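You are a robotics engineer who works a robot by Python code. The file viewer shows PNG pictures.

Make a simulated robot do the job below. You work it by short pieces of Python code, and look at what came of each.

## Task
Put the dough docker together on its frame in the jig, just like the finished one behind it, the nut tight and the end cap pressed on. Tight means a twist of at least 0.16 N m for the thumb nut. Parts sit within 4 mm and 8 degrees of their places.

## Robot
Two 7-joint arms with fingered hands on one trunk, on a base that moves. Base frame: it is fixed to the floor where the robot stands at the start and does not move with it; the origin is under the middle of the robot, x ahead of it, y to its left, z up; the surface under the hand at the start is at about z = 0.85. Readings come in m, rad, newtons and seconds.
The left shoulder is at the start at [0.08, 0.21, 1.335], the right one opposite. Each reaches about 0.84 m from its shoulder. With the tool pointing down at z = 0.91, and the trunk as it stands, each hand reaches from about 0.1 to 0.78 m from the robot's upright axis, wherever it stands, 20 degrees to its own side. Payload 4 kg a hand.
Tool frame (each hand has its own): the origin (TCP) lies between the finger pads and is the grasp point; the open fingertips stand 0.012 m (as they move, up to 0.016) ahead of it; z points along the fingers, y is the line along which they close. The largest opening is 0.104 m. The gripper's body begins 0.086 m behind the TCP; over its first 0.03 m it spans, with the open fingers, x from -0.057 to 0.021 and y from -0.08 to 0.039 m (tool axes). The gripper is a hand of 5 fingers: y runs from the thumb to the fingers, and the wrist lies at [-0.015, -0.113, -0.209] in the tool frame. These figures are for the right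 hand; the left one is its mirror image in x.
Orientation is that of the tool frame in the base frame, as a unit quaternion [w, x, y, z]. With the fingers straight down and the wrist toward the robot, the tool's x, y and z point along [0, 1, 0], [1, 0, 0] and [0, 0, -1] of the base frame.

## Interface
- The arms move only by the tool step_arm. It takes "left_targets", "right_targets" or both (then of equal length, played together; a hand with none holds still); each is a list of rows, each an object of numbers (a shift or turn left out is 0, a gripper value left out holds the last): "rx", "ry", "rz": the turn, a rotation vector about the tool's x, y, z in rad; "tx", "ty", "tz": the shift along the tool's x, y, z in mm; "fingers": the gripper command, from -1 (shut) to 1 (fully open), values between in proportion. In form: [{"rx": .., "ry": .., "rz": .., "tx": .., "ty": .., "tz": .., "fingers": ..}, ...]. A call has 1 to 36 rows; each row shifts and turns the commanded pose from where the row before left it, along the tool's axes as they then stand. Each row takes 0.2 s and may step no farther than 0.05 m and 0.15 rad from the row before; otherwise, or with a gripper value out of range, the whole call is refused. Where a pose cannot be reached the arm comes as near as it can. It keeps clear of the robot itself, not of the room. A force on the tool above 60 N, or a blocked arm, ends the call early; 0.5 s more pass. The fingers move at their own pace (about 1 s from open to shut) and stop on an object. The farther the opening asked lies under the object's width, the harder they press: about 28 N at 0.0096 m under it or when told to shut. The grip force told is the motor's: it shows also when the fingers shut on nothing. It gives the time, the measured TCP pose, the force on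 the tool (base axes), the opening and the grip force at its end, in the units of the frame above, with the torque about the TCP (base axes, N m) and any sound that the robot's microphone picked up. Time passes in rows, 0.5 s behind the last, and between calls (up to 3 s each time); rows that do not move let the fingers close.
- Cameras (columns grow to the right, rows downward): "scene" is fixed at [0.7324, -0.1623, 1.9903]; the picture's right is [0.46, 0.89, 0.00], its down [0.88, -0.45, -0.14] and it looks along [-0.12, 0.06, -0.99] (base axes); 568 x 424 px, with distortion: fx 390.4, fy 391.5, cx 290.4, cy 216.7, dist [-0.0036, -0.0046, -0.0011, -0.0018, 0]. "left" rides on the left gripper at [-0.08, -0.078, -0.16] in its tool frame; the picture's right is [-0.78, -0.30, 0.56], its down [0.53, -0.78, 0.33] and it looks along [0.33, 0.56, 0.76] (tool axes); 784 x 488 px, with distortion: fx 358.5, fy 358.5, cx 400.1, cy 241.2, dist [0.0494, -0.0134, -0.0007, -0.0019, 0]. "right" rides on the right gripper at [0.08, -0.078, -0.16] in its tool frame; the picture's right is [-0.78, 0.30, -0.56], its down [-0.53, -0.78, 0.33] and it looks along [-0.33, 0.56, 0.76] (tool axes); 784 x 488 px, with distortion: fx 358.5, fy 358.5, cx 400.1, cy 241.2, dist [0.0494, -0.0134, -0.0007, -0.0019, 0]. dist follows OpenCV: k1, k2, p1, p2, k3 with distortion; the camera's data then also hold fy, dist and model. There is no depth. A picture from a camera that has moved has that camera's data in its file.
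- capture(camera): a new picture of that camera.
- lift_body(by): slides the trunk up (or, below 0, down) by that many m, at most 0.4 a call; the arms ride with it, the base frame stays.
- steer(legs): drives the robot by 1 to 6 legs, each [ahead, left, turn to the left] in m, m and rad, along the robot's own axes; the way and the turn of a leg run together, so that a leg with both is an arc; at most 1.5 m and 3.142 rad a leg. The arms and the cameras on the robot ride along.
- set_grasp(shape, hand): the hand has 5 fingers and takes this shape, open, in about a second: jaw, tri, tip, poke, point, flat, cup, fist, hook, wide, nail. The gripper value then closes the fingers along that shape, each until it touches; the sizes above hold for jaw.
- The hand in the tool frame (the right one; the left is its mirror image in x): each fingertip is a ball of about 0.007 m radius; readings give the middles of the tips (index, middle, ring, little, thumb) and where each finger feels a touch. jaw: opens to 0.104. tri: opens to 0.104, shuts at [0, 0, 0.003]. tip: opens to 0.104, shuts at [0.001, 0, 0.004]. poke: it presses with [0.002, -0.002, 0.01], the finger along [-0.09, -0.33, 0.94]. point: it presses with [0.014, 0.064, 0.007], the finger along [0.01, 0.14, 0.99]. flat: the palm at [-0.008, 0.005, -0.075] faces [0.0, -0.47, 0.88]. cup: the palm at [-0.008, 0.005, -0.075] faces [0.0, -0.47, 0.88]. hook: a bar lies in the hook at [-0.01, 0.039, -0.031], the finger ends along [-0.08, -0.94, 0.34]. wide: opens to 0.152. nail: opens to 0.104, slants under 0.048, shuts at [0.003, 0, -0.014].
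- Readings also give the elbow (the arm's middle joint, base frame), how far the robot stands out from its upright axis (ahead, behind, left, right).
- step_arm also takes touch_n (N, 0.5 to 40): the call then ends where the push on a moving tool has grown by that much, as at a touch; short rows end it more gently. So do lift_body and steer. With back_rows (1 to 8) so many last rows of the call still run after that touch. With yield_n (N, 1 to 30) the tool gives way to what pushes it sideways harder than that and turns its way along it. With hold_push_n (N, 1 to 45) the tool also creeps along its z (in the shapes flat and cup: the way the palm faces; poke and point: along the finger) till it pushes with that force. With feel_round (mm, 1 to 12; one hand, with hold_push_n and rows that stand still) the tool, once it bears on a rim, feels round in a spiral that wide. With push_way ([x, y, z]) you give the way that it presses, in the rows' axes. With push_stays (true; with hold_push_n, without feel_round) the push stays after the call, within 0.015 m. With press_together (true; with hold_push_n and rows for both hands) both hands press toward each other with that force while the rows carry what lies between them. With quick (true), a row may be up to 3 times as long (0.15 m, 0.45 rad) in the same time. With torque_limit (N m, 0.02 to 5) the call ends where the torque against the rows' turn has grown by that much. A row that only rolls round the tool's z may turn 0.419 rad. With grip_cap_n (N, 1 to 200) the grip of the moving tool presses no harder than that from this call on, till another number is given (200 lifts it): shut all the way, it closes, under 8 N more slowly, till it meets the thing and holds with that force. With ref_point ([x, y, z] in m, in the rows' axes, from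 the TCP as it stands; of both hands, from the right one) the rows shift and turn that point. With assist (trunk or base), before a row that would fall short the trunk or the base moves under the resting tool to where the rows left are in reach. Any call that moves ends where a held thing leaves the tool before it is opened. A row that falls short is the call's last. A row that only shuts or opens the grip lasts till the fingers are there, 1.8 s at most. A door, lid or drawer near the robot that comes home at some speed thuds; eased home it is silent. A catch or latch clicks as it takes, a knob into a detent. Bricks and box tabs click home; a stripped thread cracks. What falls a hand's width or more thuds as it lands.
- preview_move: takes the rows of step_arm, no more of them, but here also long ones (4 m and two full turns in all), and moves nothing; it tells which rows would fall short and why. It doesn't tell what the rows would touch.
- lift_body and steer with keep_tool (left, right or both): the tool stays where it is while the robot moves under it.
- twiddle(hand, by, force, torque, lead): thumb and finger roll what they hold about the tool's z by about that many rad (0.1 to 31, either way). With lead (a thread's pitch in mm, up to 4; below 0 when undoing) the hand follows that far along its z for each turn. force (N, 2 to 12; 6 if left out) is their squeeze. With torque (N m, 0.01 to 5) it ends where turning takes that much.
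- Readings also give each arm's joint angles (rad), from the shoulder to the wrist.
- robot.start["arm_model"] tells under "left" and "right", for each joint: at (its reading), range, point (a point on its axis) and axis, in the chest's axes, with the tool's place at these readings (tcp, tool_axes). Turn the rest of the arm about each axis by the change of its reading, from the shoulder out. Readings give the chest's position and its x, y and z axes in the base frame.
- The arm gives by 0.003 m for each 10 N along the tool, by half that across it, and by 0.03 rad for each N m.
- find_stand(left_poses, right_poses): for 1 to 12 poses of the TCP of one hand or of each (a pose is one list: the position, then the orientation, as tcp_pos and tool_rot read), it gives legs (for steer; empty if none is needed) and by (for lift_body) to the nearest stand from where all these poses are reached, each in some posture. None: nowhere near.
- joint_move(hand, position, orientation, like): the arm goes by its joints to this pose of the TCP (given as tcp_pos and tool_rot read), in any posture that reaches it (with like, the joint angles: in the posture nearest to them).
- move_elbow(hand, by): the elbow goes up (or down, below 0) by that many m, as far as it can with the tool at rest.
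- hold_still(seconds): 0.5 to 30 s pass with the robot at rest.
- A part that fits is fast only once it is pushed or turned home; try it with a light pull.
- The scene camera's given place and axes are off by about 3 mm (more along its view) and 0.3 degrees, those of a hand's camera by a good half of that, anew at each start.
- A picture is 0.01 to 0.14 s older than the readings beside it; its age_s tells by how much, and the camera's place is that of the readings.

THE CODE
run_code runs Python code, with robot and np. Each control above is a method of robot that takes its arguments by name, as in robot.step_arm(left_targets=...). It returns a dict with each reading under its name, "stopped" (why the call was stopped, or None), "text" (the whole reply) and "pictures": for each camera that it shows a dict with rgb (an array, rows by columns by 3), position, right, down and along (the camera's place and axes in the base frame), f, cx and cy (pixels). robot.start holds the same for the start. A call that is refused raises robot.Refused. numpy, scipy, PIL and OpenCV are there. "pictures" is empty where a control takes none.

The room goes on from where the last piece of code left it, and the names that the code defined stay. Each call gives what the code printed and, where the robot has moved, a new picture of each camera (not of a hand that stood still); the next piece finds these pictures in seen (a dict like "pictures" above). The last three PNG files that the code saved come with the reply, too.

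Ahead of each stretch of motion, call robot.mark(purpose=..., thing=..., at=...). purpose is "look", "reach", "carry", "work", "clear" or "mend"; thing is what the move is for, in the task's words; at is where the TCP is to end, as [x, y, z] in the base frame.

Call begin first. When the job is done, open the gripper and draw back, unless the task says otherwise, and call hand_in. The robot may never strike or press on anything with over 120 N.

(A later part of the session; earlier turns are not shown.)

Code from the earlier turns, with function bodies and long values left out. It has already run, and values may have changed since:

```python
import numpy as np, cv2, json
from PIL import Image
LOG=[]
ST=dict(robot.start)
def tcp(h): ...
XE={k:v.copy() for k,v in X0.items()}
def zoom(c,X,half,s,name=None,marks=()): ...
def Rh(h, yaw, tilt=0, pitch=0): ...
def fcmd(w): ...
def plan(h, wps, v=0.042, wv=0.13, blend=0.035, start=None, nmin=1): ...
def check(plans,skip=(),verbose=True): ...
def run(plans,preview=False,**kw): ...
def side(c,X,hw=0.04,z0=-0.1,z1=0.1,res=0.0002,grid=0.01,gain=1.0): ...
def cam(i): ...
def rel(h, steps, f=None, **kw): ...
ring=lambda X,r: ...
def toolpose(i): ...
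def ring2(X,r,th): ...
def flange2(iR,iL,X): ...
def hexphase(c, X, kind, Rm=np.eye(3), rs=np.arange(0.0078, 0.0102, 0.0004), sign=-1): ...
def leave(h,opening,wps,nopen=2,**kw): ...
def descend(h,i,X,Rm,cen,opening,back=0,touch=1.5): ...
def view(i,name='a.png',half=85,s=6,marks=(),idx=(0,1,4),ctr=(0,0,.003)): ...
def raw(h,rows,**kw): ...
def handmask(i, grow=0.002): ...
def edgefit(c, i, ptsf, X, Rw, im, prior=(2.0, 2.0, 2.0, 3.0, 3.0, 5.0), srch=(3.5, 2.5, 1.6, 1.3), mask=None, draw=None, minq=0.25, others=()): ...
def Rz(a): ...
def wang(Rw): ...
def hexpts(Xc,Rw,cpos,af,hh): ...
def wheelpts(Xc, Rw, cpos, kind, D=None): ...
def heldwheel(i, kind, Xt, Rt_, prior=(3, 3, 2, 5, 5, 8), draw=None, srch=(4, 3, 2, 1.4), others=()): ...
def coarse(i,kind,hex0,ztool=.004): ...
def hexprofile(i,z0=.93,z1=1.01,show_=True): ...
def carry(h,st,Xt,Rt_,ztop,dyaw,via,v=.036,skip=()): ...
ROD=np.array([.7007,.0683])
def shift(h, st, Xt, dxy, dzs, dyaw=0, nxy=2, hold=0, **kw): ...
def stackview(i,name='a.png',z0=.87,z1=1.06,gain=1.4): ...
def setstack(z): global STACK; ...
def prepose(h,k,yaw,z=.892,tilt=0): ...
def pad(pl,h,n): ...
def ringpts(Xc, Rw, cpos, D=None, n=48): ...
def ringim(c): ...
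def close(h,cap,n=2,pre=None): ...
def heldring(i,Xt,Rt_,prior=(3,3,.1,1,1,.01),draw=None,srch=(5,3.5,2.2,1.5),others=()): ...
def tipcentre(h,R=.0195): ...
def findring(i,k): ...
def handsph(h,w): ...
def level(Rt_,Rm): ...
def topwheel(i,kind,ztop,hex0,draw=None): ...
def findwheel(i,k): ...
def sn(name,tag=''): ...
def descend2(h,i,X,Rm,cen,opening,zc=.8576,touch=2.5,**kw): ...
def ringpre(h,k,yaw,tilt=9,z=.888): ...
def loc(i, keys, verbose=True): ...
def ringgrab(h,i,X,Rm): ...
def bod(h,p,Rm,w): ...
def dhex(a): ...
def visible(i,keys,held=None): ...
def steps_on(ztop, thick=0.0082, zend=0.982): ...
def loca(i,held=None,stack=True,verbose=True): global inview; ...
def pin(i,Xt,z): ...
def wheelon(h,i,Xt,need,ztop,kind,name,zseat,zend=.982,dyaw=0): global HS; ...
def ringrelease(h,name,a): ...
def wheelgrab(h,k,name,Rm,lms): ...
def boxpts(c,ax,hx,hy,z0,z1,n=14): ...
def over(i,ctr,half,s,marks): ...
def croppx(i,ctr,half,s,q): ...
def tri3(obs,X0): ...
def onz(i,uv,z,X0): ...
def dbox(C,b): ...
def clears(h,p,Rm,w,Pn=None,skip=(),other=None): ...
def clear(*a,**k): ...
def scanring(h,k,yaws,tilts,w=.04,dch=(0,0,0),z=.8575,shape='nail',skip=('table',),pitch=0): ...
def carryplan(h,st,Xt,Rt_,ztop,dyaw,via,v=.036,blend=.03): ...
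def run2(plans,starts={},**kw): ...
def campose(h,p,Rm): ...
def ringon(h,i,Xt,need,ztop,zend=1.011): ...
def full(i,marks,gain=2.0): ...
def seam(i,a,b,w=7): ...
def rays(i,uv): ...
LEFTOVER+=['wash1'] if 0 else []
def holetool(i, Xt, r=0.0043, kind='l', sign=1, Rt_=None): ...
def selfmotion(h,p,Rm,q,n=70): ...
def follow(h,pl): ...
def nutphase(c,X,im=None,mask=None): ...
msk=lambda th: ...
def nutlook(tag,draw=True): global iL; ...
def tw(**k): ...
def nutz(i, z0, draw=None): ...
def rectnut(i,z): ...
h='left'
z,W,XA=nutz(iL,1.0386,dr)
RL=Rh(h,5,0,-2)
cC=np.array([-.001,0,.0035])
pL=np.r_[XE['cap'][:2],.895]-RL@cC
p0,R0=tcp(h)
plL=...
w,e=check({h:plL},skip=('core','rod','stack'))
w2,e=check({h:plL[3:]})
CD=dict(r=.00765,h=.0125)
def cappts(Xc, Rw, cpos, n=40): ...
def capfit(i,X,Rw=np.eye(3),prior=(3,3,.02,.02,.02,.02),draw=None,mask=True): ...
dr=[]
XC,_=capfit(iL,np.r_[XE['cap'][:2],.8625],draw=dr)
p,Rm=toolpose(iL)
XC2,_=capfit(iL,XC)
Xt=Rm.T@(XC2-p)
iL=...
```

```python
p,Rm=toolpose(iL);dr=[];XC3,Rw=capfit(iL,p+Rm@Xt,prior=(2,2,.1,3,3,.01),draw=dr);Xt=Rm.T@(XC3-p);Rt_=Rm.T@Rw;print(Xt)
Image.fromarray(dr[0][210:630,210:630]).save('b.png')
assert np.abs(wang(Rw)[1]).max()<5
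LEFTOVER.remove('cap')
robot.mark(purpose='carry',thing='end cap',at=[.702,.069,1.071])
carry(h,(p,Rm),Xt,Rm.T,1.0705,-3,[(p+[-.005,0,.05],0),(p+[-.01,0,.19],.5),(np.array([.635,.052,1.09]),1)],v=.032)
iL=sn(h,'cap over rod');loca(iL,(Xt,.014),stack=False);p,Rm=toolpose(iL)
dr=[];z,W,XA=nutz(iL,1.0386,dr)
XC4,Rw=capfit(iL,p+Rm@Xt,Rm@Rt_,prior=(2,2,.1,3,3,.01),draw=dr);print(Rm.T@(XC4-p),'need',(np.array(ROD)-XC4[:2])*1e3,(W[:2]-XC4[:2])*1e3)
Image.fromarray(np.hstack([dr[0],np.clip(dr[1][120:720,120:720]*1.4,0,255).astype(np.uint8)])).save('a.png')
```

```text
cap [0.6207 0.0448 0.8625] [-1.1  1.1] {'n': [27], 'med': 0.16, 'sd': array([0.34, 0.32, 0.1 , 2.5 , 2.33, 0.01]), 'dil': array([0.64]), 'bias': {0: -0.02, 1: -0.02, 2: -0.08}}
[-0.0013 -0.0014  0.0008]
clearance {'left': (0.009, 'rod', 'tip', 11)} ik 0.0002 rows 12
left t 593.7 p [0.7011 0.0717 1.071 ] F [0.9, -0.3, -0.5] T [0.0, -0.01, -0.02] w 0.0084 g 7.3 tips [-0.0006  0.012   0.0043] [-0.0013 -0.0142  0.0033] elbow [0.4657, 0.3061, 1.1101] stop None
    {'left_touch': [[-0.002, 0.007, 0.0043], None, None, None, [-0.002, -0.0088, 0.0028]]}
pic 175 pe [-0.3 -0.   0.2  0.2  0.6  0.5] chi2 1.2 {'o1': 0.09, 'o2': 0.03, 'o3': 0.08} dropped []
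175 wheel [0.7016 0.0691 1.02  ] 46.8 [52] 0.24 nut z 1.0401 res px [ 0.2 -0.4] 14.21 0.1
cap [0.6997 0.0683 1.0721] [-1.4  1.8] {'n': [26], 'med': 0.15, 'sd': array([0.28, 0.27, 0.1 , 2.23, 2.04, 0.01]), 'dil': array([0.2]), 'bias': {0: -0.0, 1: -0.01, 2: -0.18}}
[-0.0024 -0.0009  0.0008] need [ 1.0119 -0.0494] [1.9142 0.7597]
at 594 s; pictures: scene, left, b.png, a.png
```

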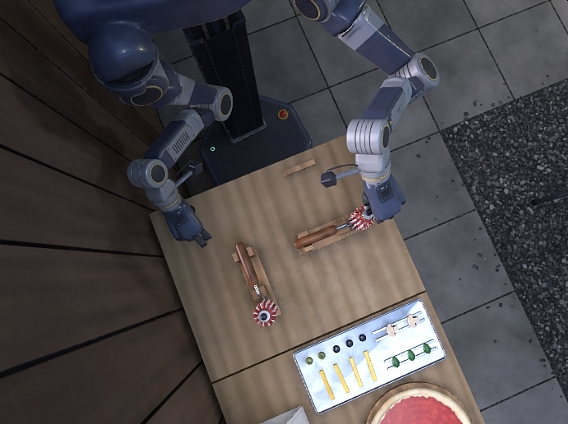

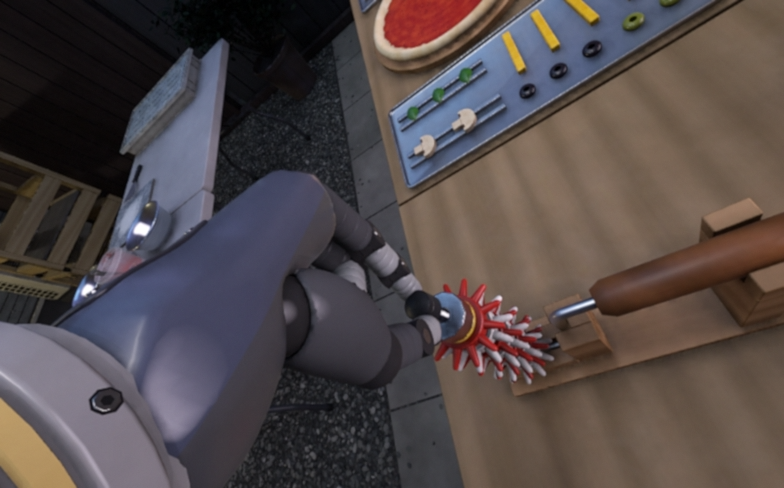

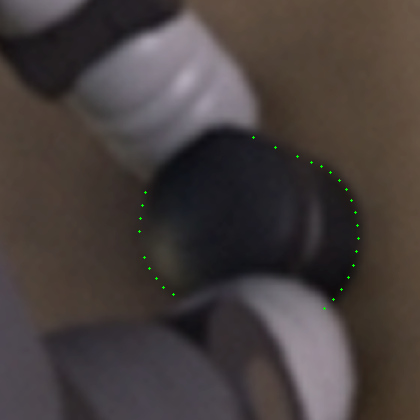

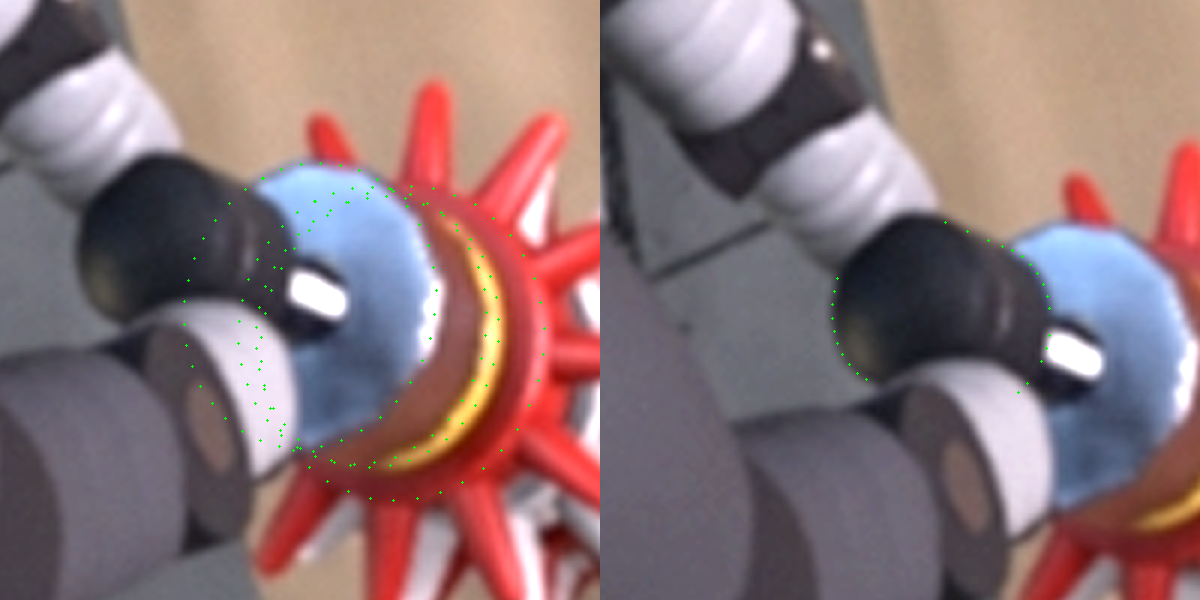

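```python
import inspect
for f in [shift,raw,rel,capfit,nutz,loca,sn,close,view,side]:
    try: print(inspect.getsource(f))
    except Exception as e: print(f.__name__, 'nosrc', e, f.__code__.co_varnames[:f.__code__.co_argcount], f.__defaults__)
print(tcp('left'), iL, Xt, XC4)
```

```text
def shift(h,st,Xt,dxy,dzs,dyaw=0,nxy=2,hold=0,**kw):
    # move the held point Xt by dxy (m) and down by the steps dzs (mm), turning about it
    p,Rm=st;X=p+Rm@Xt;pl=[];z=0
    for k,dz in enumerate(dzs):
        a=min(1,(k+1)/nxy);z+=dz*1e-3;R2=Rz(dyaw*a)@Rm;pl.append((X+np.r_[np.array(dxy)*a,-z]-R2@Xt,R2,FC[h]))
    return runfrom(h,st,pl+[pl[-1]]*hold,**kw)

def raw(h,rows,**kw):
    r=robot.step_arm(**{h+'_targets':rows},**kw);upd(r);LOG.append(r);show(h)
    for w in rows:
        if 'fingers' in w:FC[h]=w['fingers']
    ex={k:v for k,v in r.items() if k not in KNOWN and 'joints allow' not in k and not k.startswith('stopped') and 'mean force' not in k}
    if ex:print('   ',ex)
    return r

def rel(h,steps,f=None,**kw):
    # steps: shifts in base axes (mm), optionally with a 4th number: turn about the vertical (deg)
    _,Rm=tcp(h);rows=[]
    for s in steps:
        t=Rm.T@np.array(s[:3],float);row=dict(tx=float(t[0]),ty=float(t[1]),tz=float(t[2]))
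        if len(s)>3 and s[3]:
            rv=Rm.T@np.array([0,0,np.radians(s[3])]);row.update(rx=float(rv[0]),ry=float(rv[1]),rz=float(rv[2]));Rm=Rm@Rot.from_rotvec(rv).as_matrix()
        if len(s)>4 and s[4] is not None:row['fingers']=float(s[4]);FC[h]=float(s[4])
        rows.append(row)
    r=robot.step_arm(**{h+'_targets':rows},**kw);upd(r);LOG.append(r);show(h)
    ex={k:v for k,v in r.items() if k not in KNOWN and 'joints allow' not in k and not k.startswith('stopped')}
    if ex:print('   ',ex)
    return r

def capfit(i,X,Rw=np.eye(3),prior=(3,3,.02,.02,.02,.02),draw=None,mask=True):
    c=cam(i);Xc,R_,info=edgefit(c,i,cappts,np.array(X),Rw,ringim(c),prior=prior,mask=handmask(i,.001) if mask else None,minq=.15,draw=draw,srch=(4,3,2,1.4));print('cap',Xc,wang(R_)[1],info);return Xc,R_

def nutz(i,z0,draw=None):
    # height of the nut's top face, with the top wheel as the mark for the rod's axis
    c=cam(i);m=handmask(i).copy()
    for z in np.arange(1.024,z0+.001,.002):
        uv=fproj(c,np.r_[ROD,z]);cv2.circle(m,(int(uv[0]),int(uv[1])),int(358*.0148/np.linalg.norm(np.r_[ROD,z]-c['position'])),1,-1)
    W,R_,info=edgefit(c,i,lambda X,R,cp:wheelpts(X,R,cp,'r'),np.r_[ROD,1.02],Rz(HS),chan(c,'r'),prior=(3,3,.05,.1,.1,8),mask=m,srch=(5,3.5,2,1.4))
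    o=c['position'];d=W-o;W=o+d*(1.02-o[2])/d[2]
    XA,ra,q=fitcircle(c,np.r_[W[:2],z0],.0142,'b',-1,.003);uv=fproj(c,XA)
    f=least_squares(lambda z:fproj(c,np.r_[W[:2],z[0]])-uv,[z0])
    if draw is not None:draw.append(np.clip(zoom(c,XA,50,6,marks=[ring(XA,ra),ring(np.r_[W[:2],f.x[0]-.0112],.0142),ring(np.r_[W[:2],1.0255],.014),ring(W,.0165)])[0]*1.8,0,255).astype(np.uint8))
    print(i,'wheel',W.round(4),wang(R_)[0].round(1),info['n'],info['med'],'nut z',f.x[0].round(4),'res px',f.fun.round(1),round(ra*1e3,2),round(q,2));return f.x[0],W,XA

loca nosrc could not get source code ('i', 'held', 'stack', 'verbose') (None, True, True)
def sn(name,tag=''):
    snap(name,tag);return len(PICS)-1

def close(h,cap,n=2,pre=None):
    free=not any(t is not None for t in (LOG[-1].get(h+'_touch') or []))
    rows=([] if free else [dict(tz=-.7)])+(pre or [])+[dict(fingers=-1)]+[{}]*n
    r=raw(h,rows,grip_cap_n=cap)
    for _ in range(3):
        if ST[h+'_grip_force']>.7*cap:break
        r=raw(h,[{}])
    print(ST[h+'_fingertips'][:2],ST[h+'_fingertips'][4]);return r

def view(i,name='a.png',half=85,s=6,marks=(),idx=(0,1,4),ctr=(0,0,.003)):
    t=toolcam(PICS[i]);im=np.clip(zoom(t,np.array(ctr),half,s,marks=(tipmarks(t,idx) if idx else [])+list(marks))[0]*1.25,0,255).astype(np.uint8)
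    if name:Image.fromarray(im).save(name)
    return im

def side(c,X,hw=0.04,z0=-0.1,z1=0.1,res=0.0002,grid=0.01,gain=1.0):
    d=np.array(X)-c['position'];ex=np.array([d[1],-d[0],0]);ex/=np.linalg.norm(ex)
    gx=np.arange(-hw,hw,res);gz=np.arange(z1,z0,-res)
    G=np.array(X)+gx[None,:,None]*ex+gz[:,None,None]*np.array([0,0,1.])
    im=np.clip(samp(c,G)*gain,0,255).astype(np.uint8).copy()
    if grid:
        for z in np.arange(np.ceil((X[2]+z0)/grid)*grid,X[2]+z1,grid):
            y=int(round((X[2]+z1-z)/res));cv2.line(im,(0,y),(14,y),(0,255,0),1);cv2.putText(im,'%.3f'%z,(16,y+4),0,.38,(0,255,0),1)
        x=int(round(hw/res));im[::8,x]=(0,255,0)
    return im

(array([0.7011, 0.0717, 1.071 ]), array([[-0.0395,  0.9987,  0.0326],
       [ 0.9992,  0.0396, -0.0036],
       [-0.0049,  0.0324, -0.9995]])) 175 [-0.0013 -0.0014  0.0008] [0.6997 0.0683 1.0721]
at 594 s; pictures: none, as the robot has not moved
```

```python
i=sn('left','cap pre');c=cam(i)
dr=[]
z,W,XA=nutz(i,1.0386,dr)
Xc,Rc=capfit(i,XC4,draw=dr)
im=zoom(c,np.r_[ROD,1.055],80,6,marks=[ring(np.r_[W[:2],1.052],.003),ring(Xc,.00765)])[0]
Image.fromarray(np.clip(im*1.5,0,255).astype(np.uint8)).save('a.png')
Image.fromarray(c['rgb']).save('b.png')
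print(W,XA,Xc)
```

```text
176 wheel [0.7014 0.0686 1.02  ] 46.7 [52] 0.25 nut z 1.0401 res px [ 0.2 -0.4] 14.12 0.08
cap [0.6995 0.0677 1.0721] [-0.  0.] {'n': [24], 'med': 0.15, 'sd': array([0.14, 0.08, 0.02, 0.02, 0.02, 0.02]), 'dil': array([0.37]), 'bias': {0: -0.04, 1: -0.03, 2: 0.17}}
[0.7014 0.0686 1.02  ] [0.7018 0.0694 1.0386] [0.6995 0.0677 1.0721]
at 594 s; pictures: a.png, b.png
```

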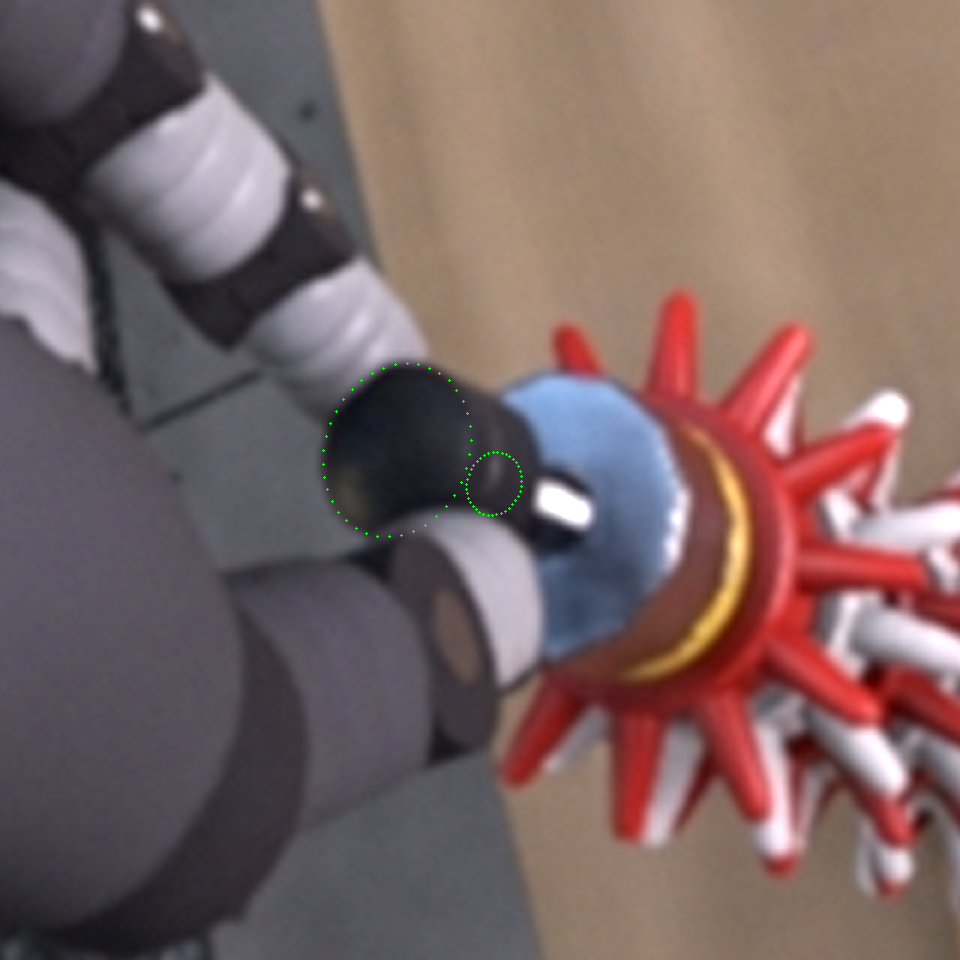

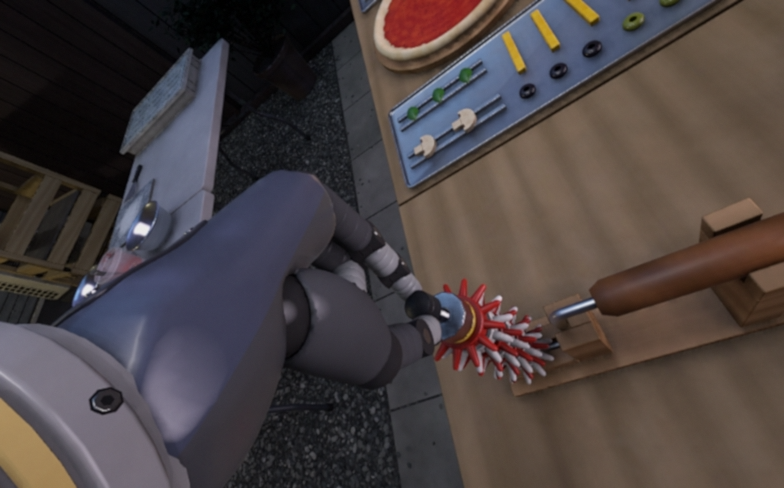

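```python
robot.mark(purpose='carry',thing='end cap',at=[0.7026,0.0722,1.057])
r=shift('left',toolpose(i),Xt,[.0016,.0005],[2,2,1.5],0)
i=sn('left','cap low');c=cam(i)
dr=[]
z,W,XA=nutz(i,1.0386,dr)
p,Rm=toolpose(i)
Xc,Rc=capfit(i,p+Rm@np.array([-.0024,-.0009,.0008]),draw=dr)
im=zoom(c,np.r_[ROD,1.055],60,8,marks=[ring(np.r_[W[:2],1.052],.003),ring(Xc,.00765),ring(Xc-[0,0,.0125],.00765)])[0]
Image.fromarray(np.clip(im*1.7,0,255).astype(np.uint8)).save('a.png')
print(p,W,XA,Xc,p+Rm@Xt)
```

```text
Traceback (most recent call last):
  File "code201", line 2, in <module>
    r=shift('left',toolpose(i),Xt,[.0016,.0005],[2,2,1.5],0)
                   ~~~~~~~~^^^
  File "code43", line 6, in toolpose
    c=cam(i);t=toolcam(PICS[i]);Rm=Rc(c).T@Rc(t);return c['position']-Rm@(t['position']+TOFF[PICS[i]['name']]),Rm
  File "code24", line 38, in cam
    def cam(i):return cc(PICS[i],extra=PE.get(i))
                      ~~^^^^^^^^^^^^^^^^^^^^^^^^^
  File "code6", line 10, in cc
    R_=Rc(c);d=dict(c)
TypeError: 'numpy.ndarray' object is not callable
at 594 s; pictures: none, as the robot has not moved
```

```python
import linecache
L=linecache.cache['code2'][2]
k=[j for j,l in enumerate(L) if l.startswith('def Rc')][0]
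src=L[k]
for l in L[k+1:]:
    if l.startswith(' '):src+=l
    else:break
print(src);exec(src)
print(toolpose(176)[0],tcp('left')[0],i)
```

```text
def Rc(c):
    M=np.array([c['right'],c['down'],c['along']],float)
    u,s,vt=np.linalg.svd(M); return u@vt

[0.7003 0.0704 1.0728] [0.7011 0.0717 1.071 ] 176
at 594 s; pictures: none, as the robot has not moved
```

```python
r=shift('left',toolpose(176),Xt,[.0016,.0005],[2,2,1.5],0)
i=sn('left','cap low');c=cam(i)
dr=[]
z,W,XA=nutz(i,1.0386,dr)
p,Rm=toolpose(i)
Xc,Rcap=capfit(i,p+Rm@np.array([-.0024,-.0009,.0008]),draw=dr)
im=zoom(c,np.r_[ROD,1.055],60,8,marks=[ring(np.r_[W[:2],1.052],.003),ring(Xc,.00765),ring(Xc-[0,0,.0125],.00765)])[0]
Image.fromarray(np.clip(im*1.7,0,255).astype(np.uint8)).save('a.png')
print(p,W,XA,Xc,p+Rm@Xt)
```

```text
left t 594.6 p [0.7055 0.0724 1.0678] F [-1.0, -0.4, -0.5] T [0.0, 0.0, 0.0] w 0.0081 g 6.9 tips [-0.0009  0.012   0.005 ] [-0.0011 -0.014   0.0032] elbow [0.4646, 0.3076, 1.1072] stop None
    {'left_touch': [[-0.0023, 0.0079, 0.0039], None, None, None, [-0.0012, -0.0075, 0.0033]]}
177 wheel [0.7015 0.0694 1.02  ] 46.7 [52] 0.15 nut z 1.0399 res px [ 0.1 -0.3] 14.1 0.09
cap [0.7029 0.07   1.0664] [-0.  0.] {'n': [24], 'med': 0.23, 'sd': array([0.13, 0.08, 0.02, 0.02, 0.02, 0.02]), 'dil': array([0.34]), 'bias': {0: -0.05, 1: 0.02, 2: 0.05}}
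[0.7035 0.0723 1.0673] [0.7015 0.0694 1.02  ] [0.7019 0.0701 1.0386] [0.7029 0.07   1.0664] [0.7022 0.0709 1.0665]
at 595 s; pictures: scene, left, a.png
```

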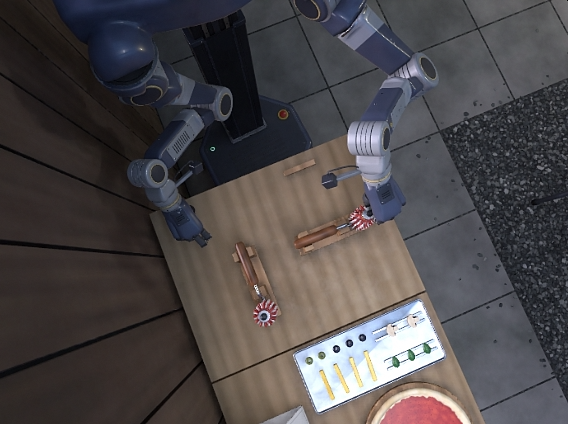

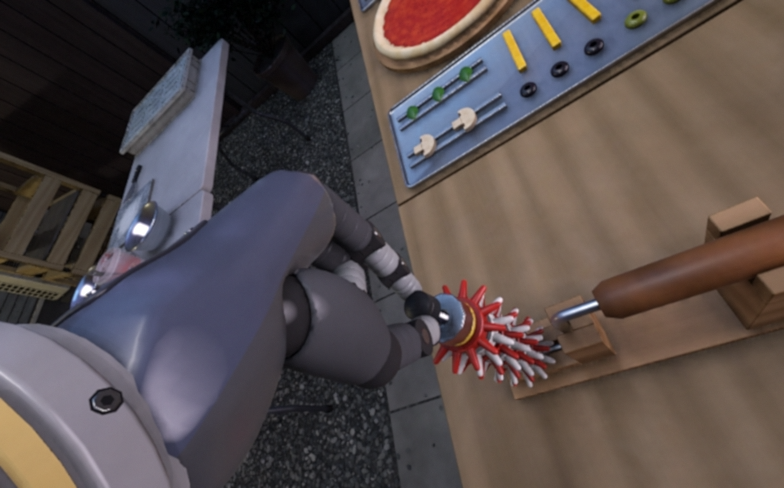

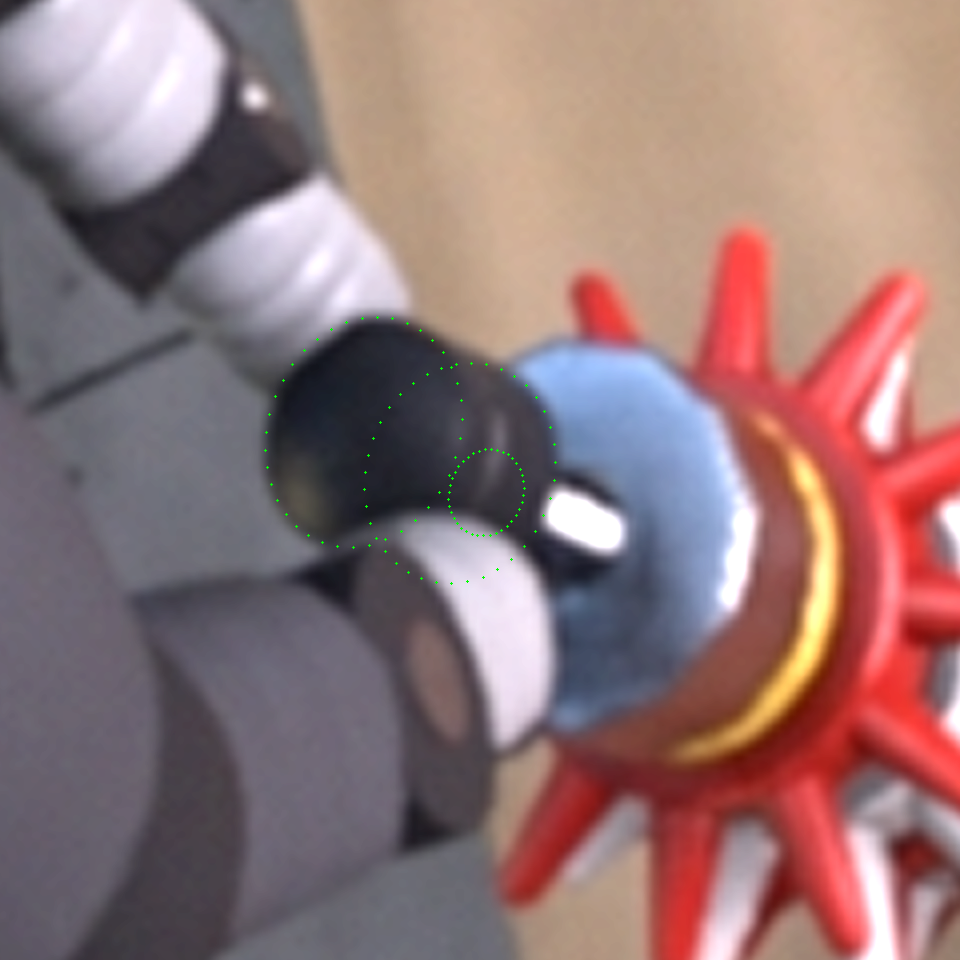

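```python
i=sn('left','cap low2');
for j in [176,177,i]:
    try: loca(j,held=(Xt,.009),stack=False)
    except Exception as e: print('err',e)
    z,W,XA=nutz(j,1.0386)
    p,Rm=toolpose(j)
    Xc,Rcap=capfit(j,p+Rm@np.array([-.0024,-.0009,.0008]))
    print(j,'p',p,'cap-W',((Xc-W)*1e3)[:2].round(2),'capz',Xc[2], 'Xt-W',((p+Rm@Xt-W)*1e3)[:2].round(2),'in tool',Rm.T@(Xc-p))
print(tcp('left')[0])
```

```text
pic 176 pe [-0.3 -0.   0.2  0.2  0.7  0.5] chi2 1.2 {'o1': 0.08, 'o2': 0.03, 'o3': 0.08} dropped []
176 wheel [0.7016 0.069  1.02  ] 46.7 [52] 0.21 nut z 1.04 res px [ 0.2 -0.4] 14.11 0.08
cap [0.6997 0.0681 1.072 ] [-0.  0.] {'n': [25], 'med': 0.14, 'sd': array([0.13, 0.08, 0.02, 0.02, 0.02, 0.02]), 'dil': array([0.36]), 'bias': {0: -0.03, 1: 0.01, 2: -0.14}}
176 p [0.7005 0.0708 1.0729] cap-W [-1.89 -0.91] capz 1.072034195849048 Xt-W [-2.44  0.38] in tool [-0.0026 -0.0009  0.0008]
pic 177 pe [ 0.3 -0.6 -0.4 -1.6 -1.1  0.3] chi2 4.2 {'o1': 0.05, 'o2': 0.06, 'o3': 0.04} dropped []
177 wheel [0.702  0.0684 1.02  ] 46.6 [53] 0.17 nut z 1.04 res px [ 0.2 -0.4] 14.13 0.08
cap [0.7033 0.069  1.0667] [-0.  0.] {'n': [25], 'med': 0.17, 'sd': array([0.13, 0.08, 0.02, 0.02, 0.02, 0.02]), 'dil': array([0.35]), 'bias': {0: -0.04, 1: 0.0, 2: 0.14}}
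177 p [0.7039 0.0713 1.0676] cap-W [1.28 0.63] capz 1.0667315797319228 Xt-W [0.58 1.52] in tool [-0.0022 -0.0007  0.0008]
pic 178 pe [ 0.3 -0.6 -0.4 -1.6 -1.1  0.3] chi2 4.2 {'o1': 0.05, 'o2': 0.07, 'o3': 0.03} dropped []
178 wheel [0.702  0.0684 1.02  ] 46.7 [53] 0.22 nut z 1.04 res px [ 0.1 -0.3] 14.1 0.08
cap [0.7033 0.069  1.0667] [-0.  0.] {'n': [24], 'med': 0.19, 'sd': array([0.15, 0.08, 0.02, 0.02, 0.02, 0.02]), 'dil': array([0.32]), 'bias': {0: -0.07, 1: 0.01, 2: 0.14}}
178 p [0.7039 0.0713 1.0676] cap-W [1.29 0.57] capz 1.0667346248488445 Xt-W [0.6  1.48] in tool [-0.0022 -0.0007  0.0008]
[0.7055 0.0724 1.0678]
at 595 s; pictures: none, as the robot has not moved
```

```python
r=shift('left',toolpose(i),Xt,[-.0009,-.0007],[.7,.8,1,1,1,1,1,1],0,touch_n=3)
def capm(tag):
    i=sn('left',tag);c=cam(i)
    loca(i,held=(Xt,.009),stack=False);c=cam(i)
    z,W,XA=nutz(i,1.0386)
    p,Rm=toolpose(i)
    Xc,Rcap=capfit(i,p+Rm@np.array([-.0023,-.0008,.0008]))
    print(i,'p',p,'cap-W',((Xc-W)*1e3)[:2].round(2),'capz',Xc[2].round(4),'in tool',Rm.T@(Xc-p))
    im=zoom(c,np.r_[ROD,1.05],60,8,marks=[ring(Xc,.00765),ring(Xc-[0,0,.0125],.00765)])[0]
    Image.fromarray(np.clip(im*1.7,0,255).astype(np.uint8)).save('a.png')
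    return i,Xc,W
i,Xc,W=capm('cap touch')
```

```text
left t 596.6 p [0.7021 0.0728 1.0595] F [0.0, -0.8, 0.1] T [0.0, 0.01, 0.0] w 0.0081 g 7.3 tips [-0.0009  0.012   0.005 ] [-0.0011 -0.014   0.0032] elbow [0.4595, 0.3063, 1.1035] stop None
    {'left_touch': [[-0.0014, 0.0067, 0.0045], None, None, None, [-0.0002, -0.0081, 0.0024]]}
pic 179 pe [-0.4 -0.8 -0.2 -1.8  0.6  1.3] chi2 6.2 {'o1': 0.04, 'o2': 0.03, 'o3': 0.11} dropped []
179 wheel [0.7013 0.0685 1.02  ] 47.0 [51] 0.24 nut z 1.0402 res px [ 0.2 -0.4] 14.09 0.07
cap [0.7014 0.0687 1.0584] [0. 0.] {'n': [25], 'med': 0.12, 'sd': array([0.13, 0.07, 0.02, 0.02, 0.02, 0.02]), 'dil': array([0.38]), 'bias': {0: -0.02, 1: -0.01, 2: -0.18}}
179 p [0.7023 0.0711 1.0592] cap-W [0.1  0.24] capz 1.0584 in tool [-0.0023 -0.001   0.0008]
at 597 s; pictures: scene, left, a.png
```

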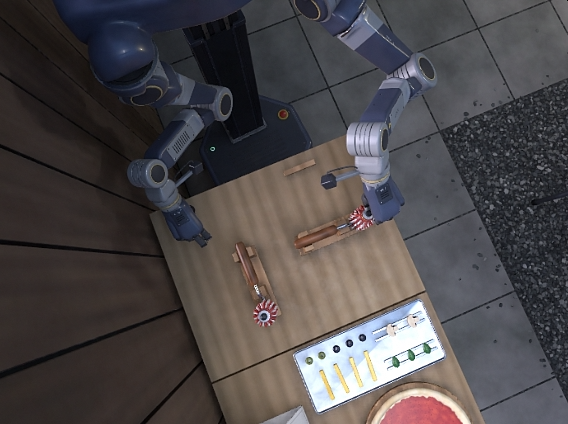

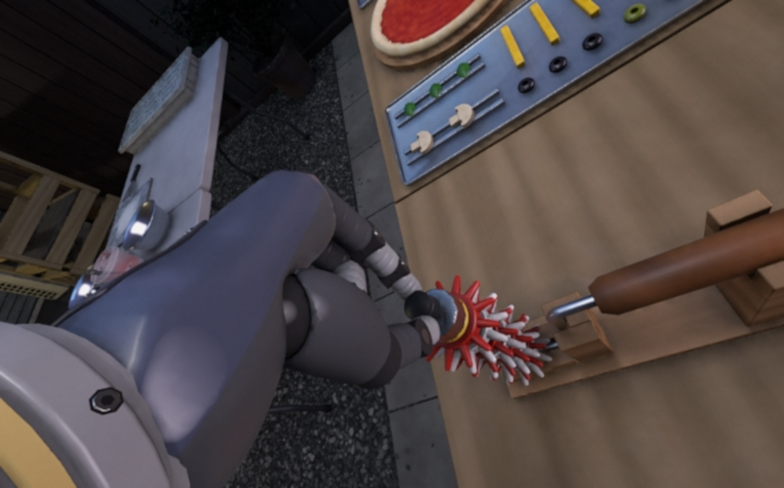

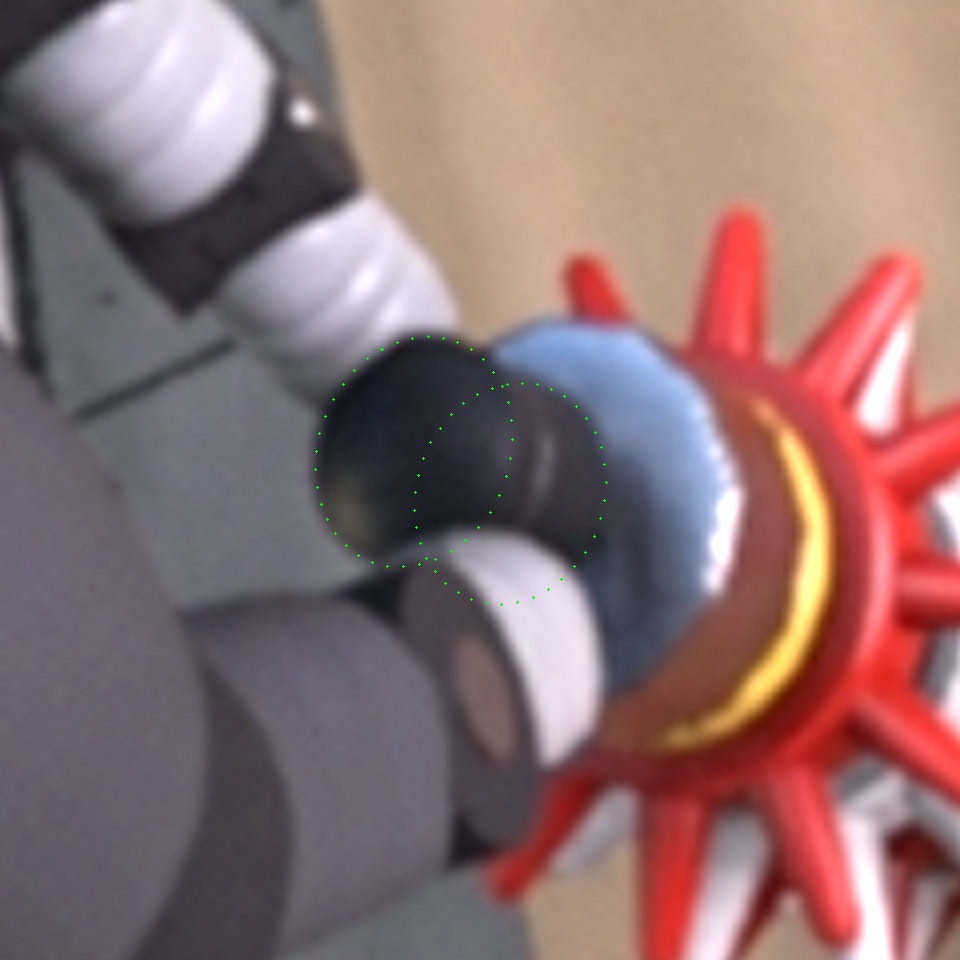

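```python
robot.mark(purpose='work',thing='end cap',at=[0.702,0.072,1.056])
r=raw('left',[dict(fingers=-1),{},{}],grip_cap_n=24)
print(r['text'][:900])
```

```text
left t 597.9 p [0.7054 0.0767 1.0604] F [1.4, 2.6, 1.7] T [0.0, 0.01, -0.01] w 0.0009 g 15.6 tips [-0.0012  0.0086  0.0039] [ 0.0037 -0.0039  0.0022] elbow [0.4618, 0.3049, 1.1038] stop stopped in row 3 (left hand): the held thing left the tool; the commanded pose is now the measured one
    {'left_touch': [None, None, None, None, [-0.0008, -0.0055, 0.0023]]}
time: 597.9
left_tcp_pos: [0.7054, 0.0767, 1.0604]
left_tool_rot: [0.013, 0.69, 0.723, 0.012]
left_ft_force: [1.4, 2.6, 1.7]
left_mean force: [1.44, 1.61, 0.33]
left_ft_torque: [0.0, 0.01, -0.01]
left_width: 0.0009
left_grip_force: 15.6
left_shape: tip
left_fingertips: [[-0.0012, 0.0086, 0.0039], [0.0093, -0.0039, -0.0484], [0.0252, -0.0073, -0.0555], [0.0359, -0.0079, -0.0616], [0.0037, -0.0039, 0.0022]]
left_touch: [-, -, -, -, [-0.0008, -0.0055, 0.0023]]
left_joint angles: [0.536, 1.103, -1.056, 1.782, 0.564, -1.705, 0.843]
left_elbow: [0.4618, 0.3049, 1.1038]
right_tcp_pos: [0.5176, -0.3334, 0.9154]
right_tool_rot: [0.023, 0.688, 0.725, 0.024]
right_ft_force: [-0.3, -0.7, -0.7]
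right_mean force: [-0.06, 0.13, 0.15]
right_ft_torque: [0.0, 0.0, 0.01]
right_width: 0.0495
right_grip_force: 0.1
right_shape: tri
right_fingertips: [[0.0091, 0.032, 0.0041], [-0.0089, 0.0323, 0.0045], [-0.025
at 598 s; pictures: scene, left
```

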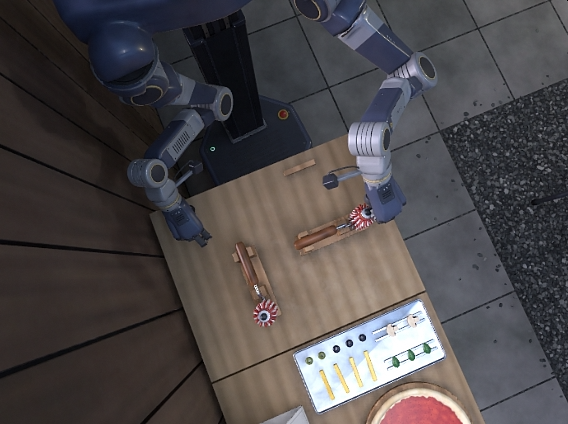

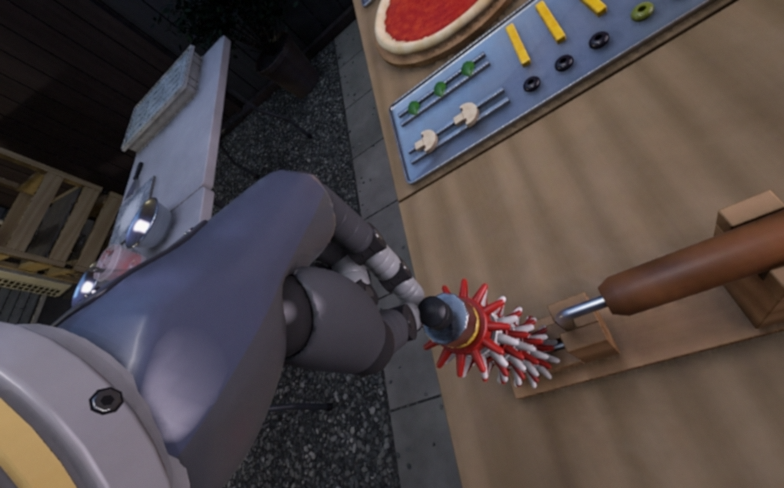

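```python
i=sn('left','cap after slip')
loca(i,held=None,stack=False);c=cam(i)
z,W,XA=nutz(i,1.0386)
p,Rm=toolpose(i)
dr=[]
Xc,Rcap=capfit(i,np.r_[W[:2],1.0584],prior=(.4,.4,4,.02,.02,.02),draw=dr)
print(p,Xc,(Xc-W)[:2]*1e3,Rm.T@(Xc-p))
im=zoom(c,np.r_[ROD,1.05],60,8,marks=[ring(Xc,.00765),ring(Xc-[0,0,.0125],.00765)])[0]
Image.fromarray(np.clip(im*1.7,0,255).astype(np.uint8)).save('a.png')
im=zoom(c,np.r_[ROD,1.05],60,8)[0]
Image.fromarray(np.clip(255*(im/255.)**.6*1.1,0,255).astype(np.uint8)).save('b.png')
print(LOG[-1]['text'])
```

```text
pic 180 pe [-0.4 -0.2 -0.1 -0.5  0.7  0.8] chi2 2.7 {'o1': 0.09, 'o2': 0.06, 'o3': 0.15} dropped []
180 wheel [0.699  0.0679 1.02  ] 50.2 [58] 0.24 nut z 1.0396 res px [ 0.1 -0.1] 14.12 0.09
cap [0.6992 0.0677 1.0569] [ 0. -0.] {'n': [28], 'med': 0.35, 'sd': array([0.37, 0.35, 0.83, 0.02, 0.02, 0.02]), 'dil': array([-0.38]), 'bias': {0: 0.02, 1: 0.1, 2: -0.69}}
[0.7041 0.0753 1.0607] [0.6992 0.0677 1.0569] [ 0.1763 -0.1456] [-0.0074 -0.0054  0.0037]
time: 597.9
left_tcp_pos: [0.7054, 0.0767, 1.0604]
left_tool_rot: [0.013, 0.69, 0.723, 0.012]
left_ft_force: [1.4, 2.6, 1.7]
left_mean force: [1.44, 1.61, 0.33]
left_ft_torque: [0.0, 0.01, -0.01]
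left_width: 0.0009
left_grip_force: 15.6
left_shape: tip
left_fingertips: [[-0.0012, 0.0086, 0.0039], [0.0093, -0.0039, -0.0484], [0.0252, -0.0073, -0.0555], [0.0359, -0.0079, -0.0616], [0.0037, -0.0039, 0.0022]]
left_touch: [-, -, -, -, [-0.0008, -0.0055, 0.0023]]
left_joint angles: [0.536, 1.103, -1.056, 1.782, 0.564, -1.705, 0.843]
left_elbow: [0.4618, 0.3049, 1.1038]
right_tcp_pos: [0.5176, -0.3334, 0.9154]
right_tool_rot: [0.023, 0.688, 0.725, 0.024]
right_ft_force: [-0.3, -0.7, -0.7]
right_mean force: [-0.06, 0.13, 0.15]
right_ft_torque: [0.0, 0.0, 0.01]
right_width: 0.0495
right_grip_force: 0.1
right_shape: tri
right_fingertips: [[0.0091, 0.032, 0.0041], [-0.0089, 0.0323, 0.0045], [-0.025, -0.0062, -0.0547], [-0.0351, -0.0095, -0.0621], [-0.0016, -0.0328, 0.0027]]
right_joint angles: [-1.541, 0.342, 2.276, 2.267, 0.272, -1.557, -0.819]
right_elbow: [0.2283, -0.1488, 0.9694]
left joints allow a turn about the tool's z of: [3.316, -2.443]
trunk travel left (down, up): [-0.622, 0.218]
robot x, y, heading: [0.1594, -0.0519, -0.0]
stands out: [0.582, 0.27, 0.434, 0.354]
chest position: [0.1644, -0.0509, 1.2461]
chest axes: [[1.0, -0.0011, -0.0018], [0.0011, 1.0, -0.0006], [0.0018, 0.0006, 1.0]]
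stopped in row 3 (left hand): the held thing left the tool; the commanded pose is now the measured one
at 598 s; pictures: a.png, b.png
```

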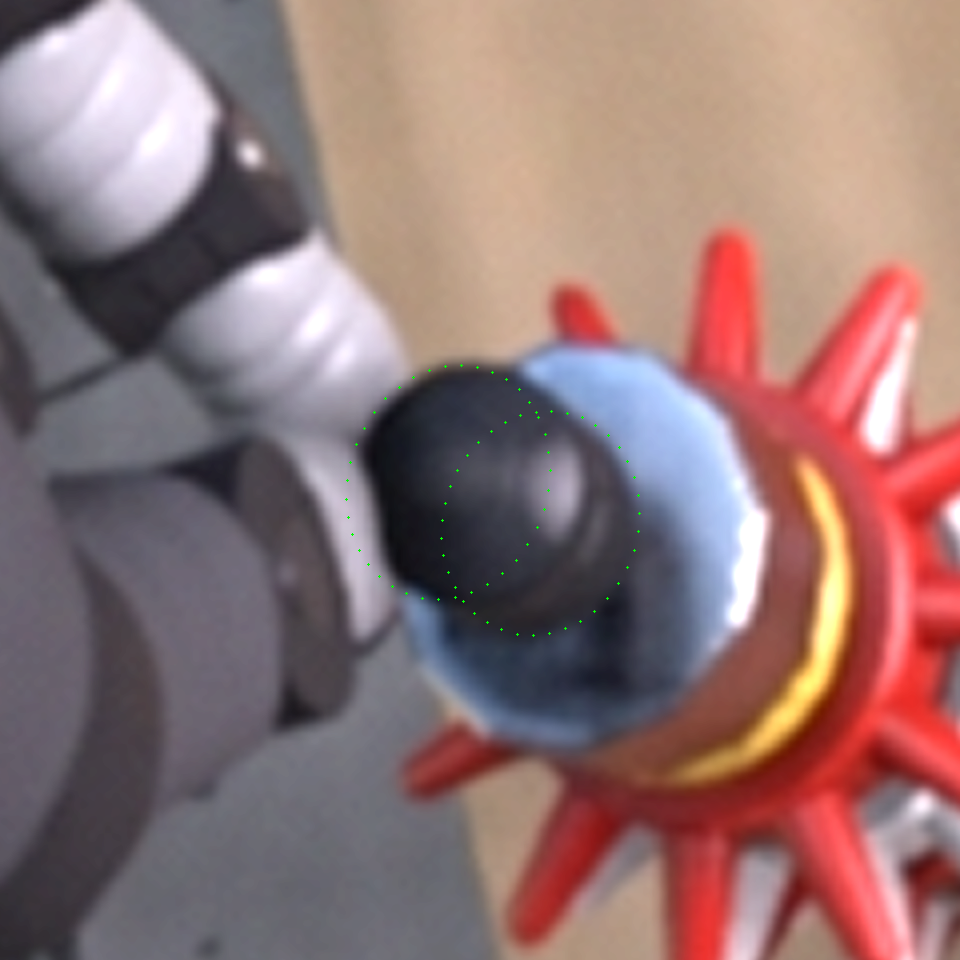

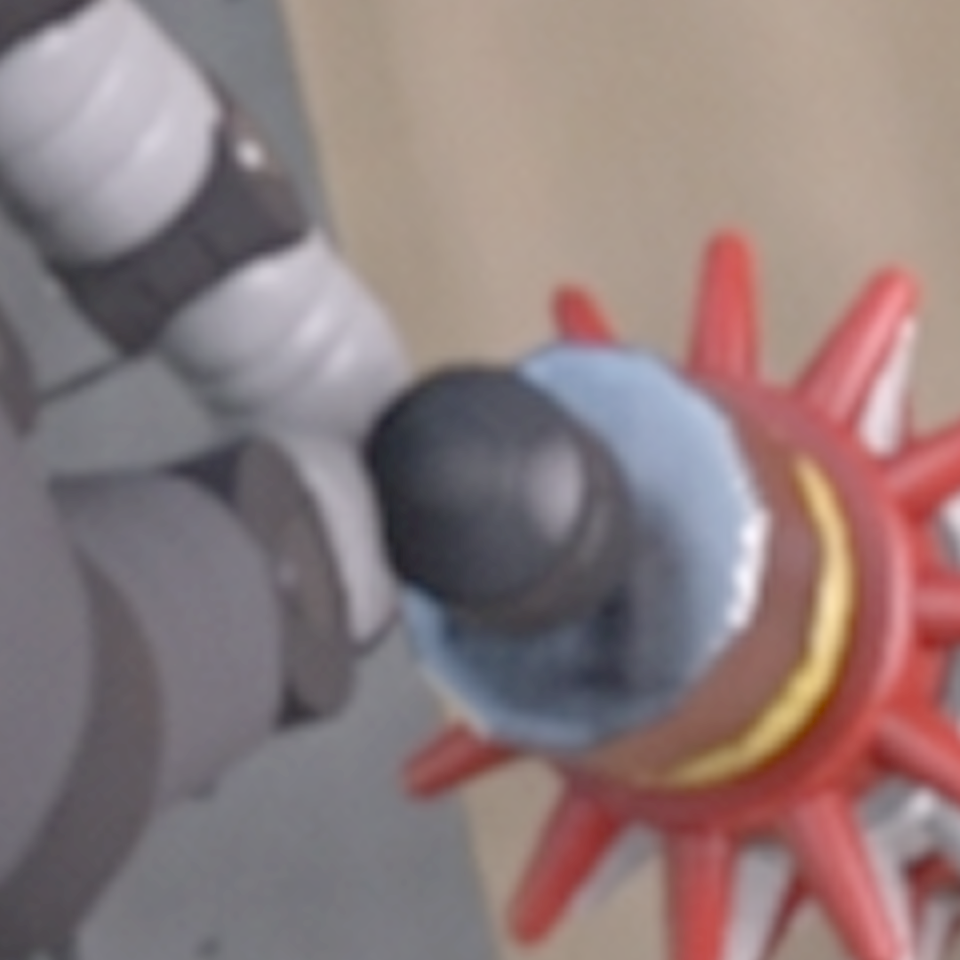

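```python
robot.mark(purpose='mend',thing='end cap',at=[0.702,0.0705,1.076])
p,Rm=toolpose(i)
tgt=np.array([0.7014,0.0685,1.072])-Rm@np.array([-.001,0,.004])
d=(tgt-p)*1e3;print(p,tgt,d)
steps=[(0.5,4,0),(0.5,4,1),(0,2,6),(d[0]/3-1,-3,6.5),(d[0]/3,(d[1]-7)*.6,d[2]-13.5),(d[0]/3,(d[1]-7)*.4,0)]
print(np.sum(steps,0))
r=rel('left',steps,grip_cap_n=12)
i=sn('left','over dome')
loca(i,held=None,stack=False);c=cam(i)
z,W,XA=nutz(i,1.0386)
p,Rm=toolpose(i)
Xc,Rcap=capfit(i,np.r_[W[:2],1.0574],prior=(.4,.4,4,.02,.02,.02))
T=np.array(ST['left_fingertips']);print(p,Xc,'tips-W',((p+T[[0,4]]@Rm.T-np.r_[W[:2],Xc[2]])*1e3).round(1))
im=zoom(c,np.r_[ROD,1.055],60,8,marks=[ring(Xc,.00765),ring(Xc-[0,0,.0125],.00765)])[0]
Image.fromarray(np.clip(255*(im/255.)**.6*1.1,0,255).astype(np.uint8)).save('a.png')
```

```text
[0.7041 0.0753 1.0607] [0.7012 0.0695 1.076 ] [-2.8961 -5.8156 15.2487]
[-2.8961 -5.8156 15.2487]
left t 599.7 p [0.7008 0.0697 1.0755] F [-0.1, -0.7, 0.0] T [0.03, 0.02, 0.04] w 0.0002 g 12.1 tips [-0.0022  0.0031  0.0033] [ 0.0057 -0.0025  0.0016] elbow [0.4682, 0.3031, 1.1108] stop None
pic 181 pe [-0.4 -0.4 -0.2 -1.   0.5  1. ] chi2 4.1 {'o1': 0.16, 'o2': 0.06, 'o3': 0.17} dropped []
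181 wheel [0.7013 0.068  1.02  ] 49.7 [59] 0.22 nut z 1.0401 res px [-0.1  0.2] 14.13 0.11
cap [0.7013 0.068  1.0573] [-0.  0.] {'n': [31], 'med': 0.11, 'sd': array([0.29, 0.29, 0.7 , 0.02, 0.02, 0.02]), 'dil': array([0.22]), 'bias': {0: -0.05, 1: 0.0, 2: 0.03}}
[0.7008 0.0685 1.0764] [0.7013 0.068  1.0573] tips-W [[ 2.8 -1.5 15.9]
 [-3.2  6.1 17.4]]
at 600 s; pictures: scene, left, a.png
```

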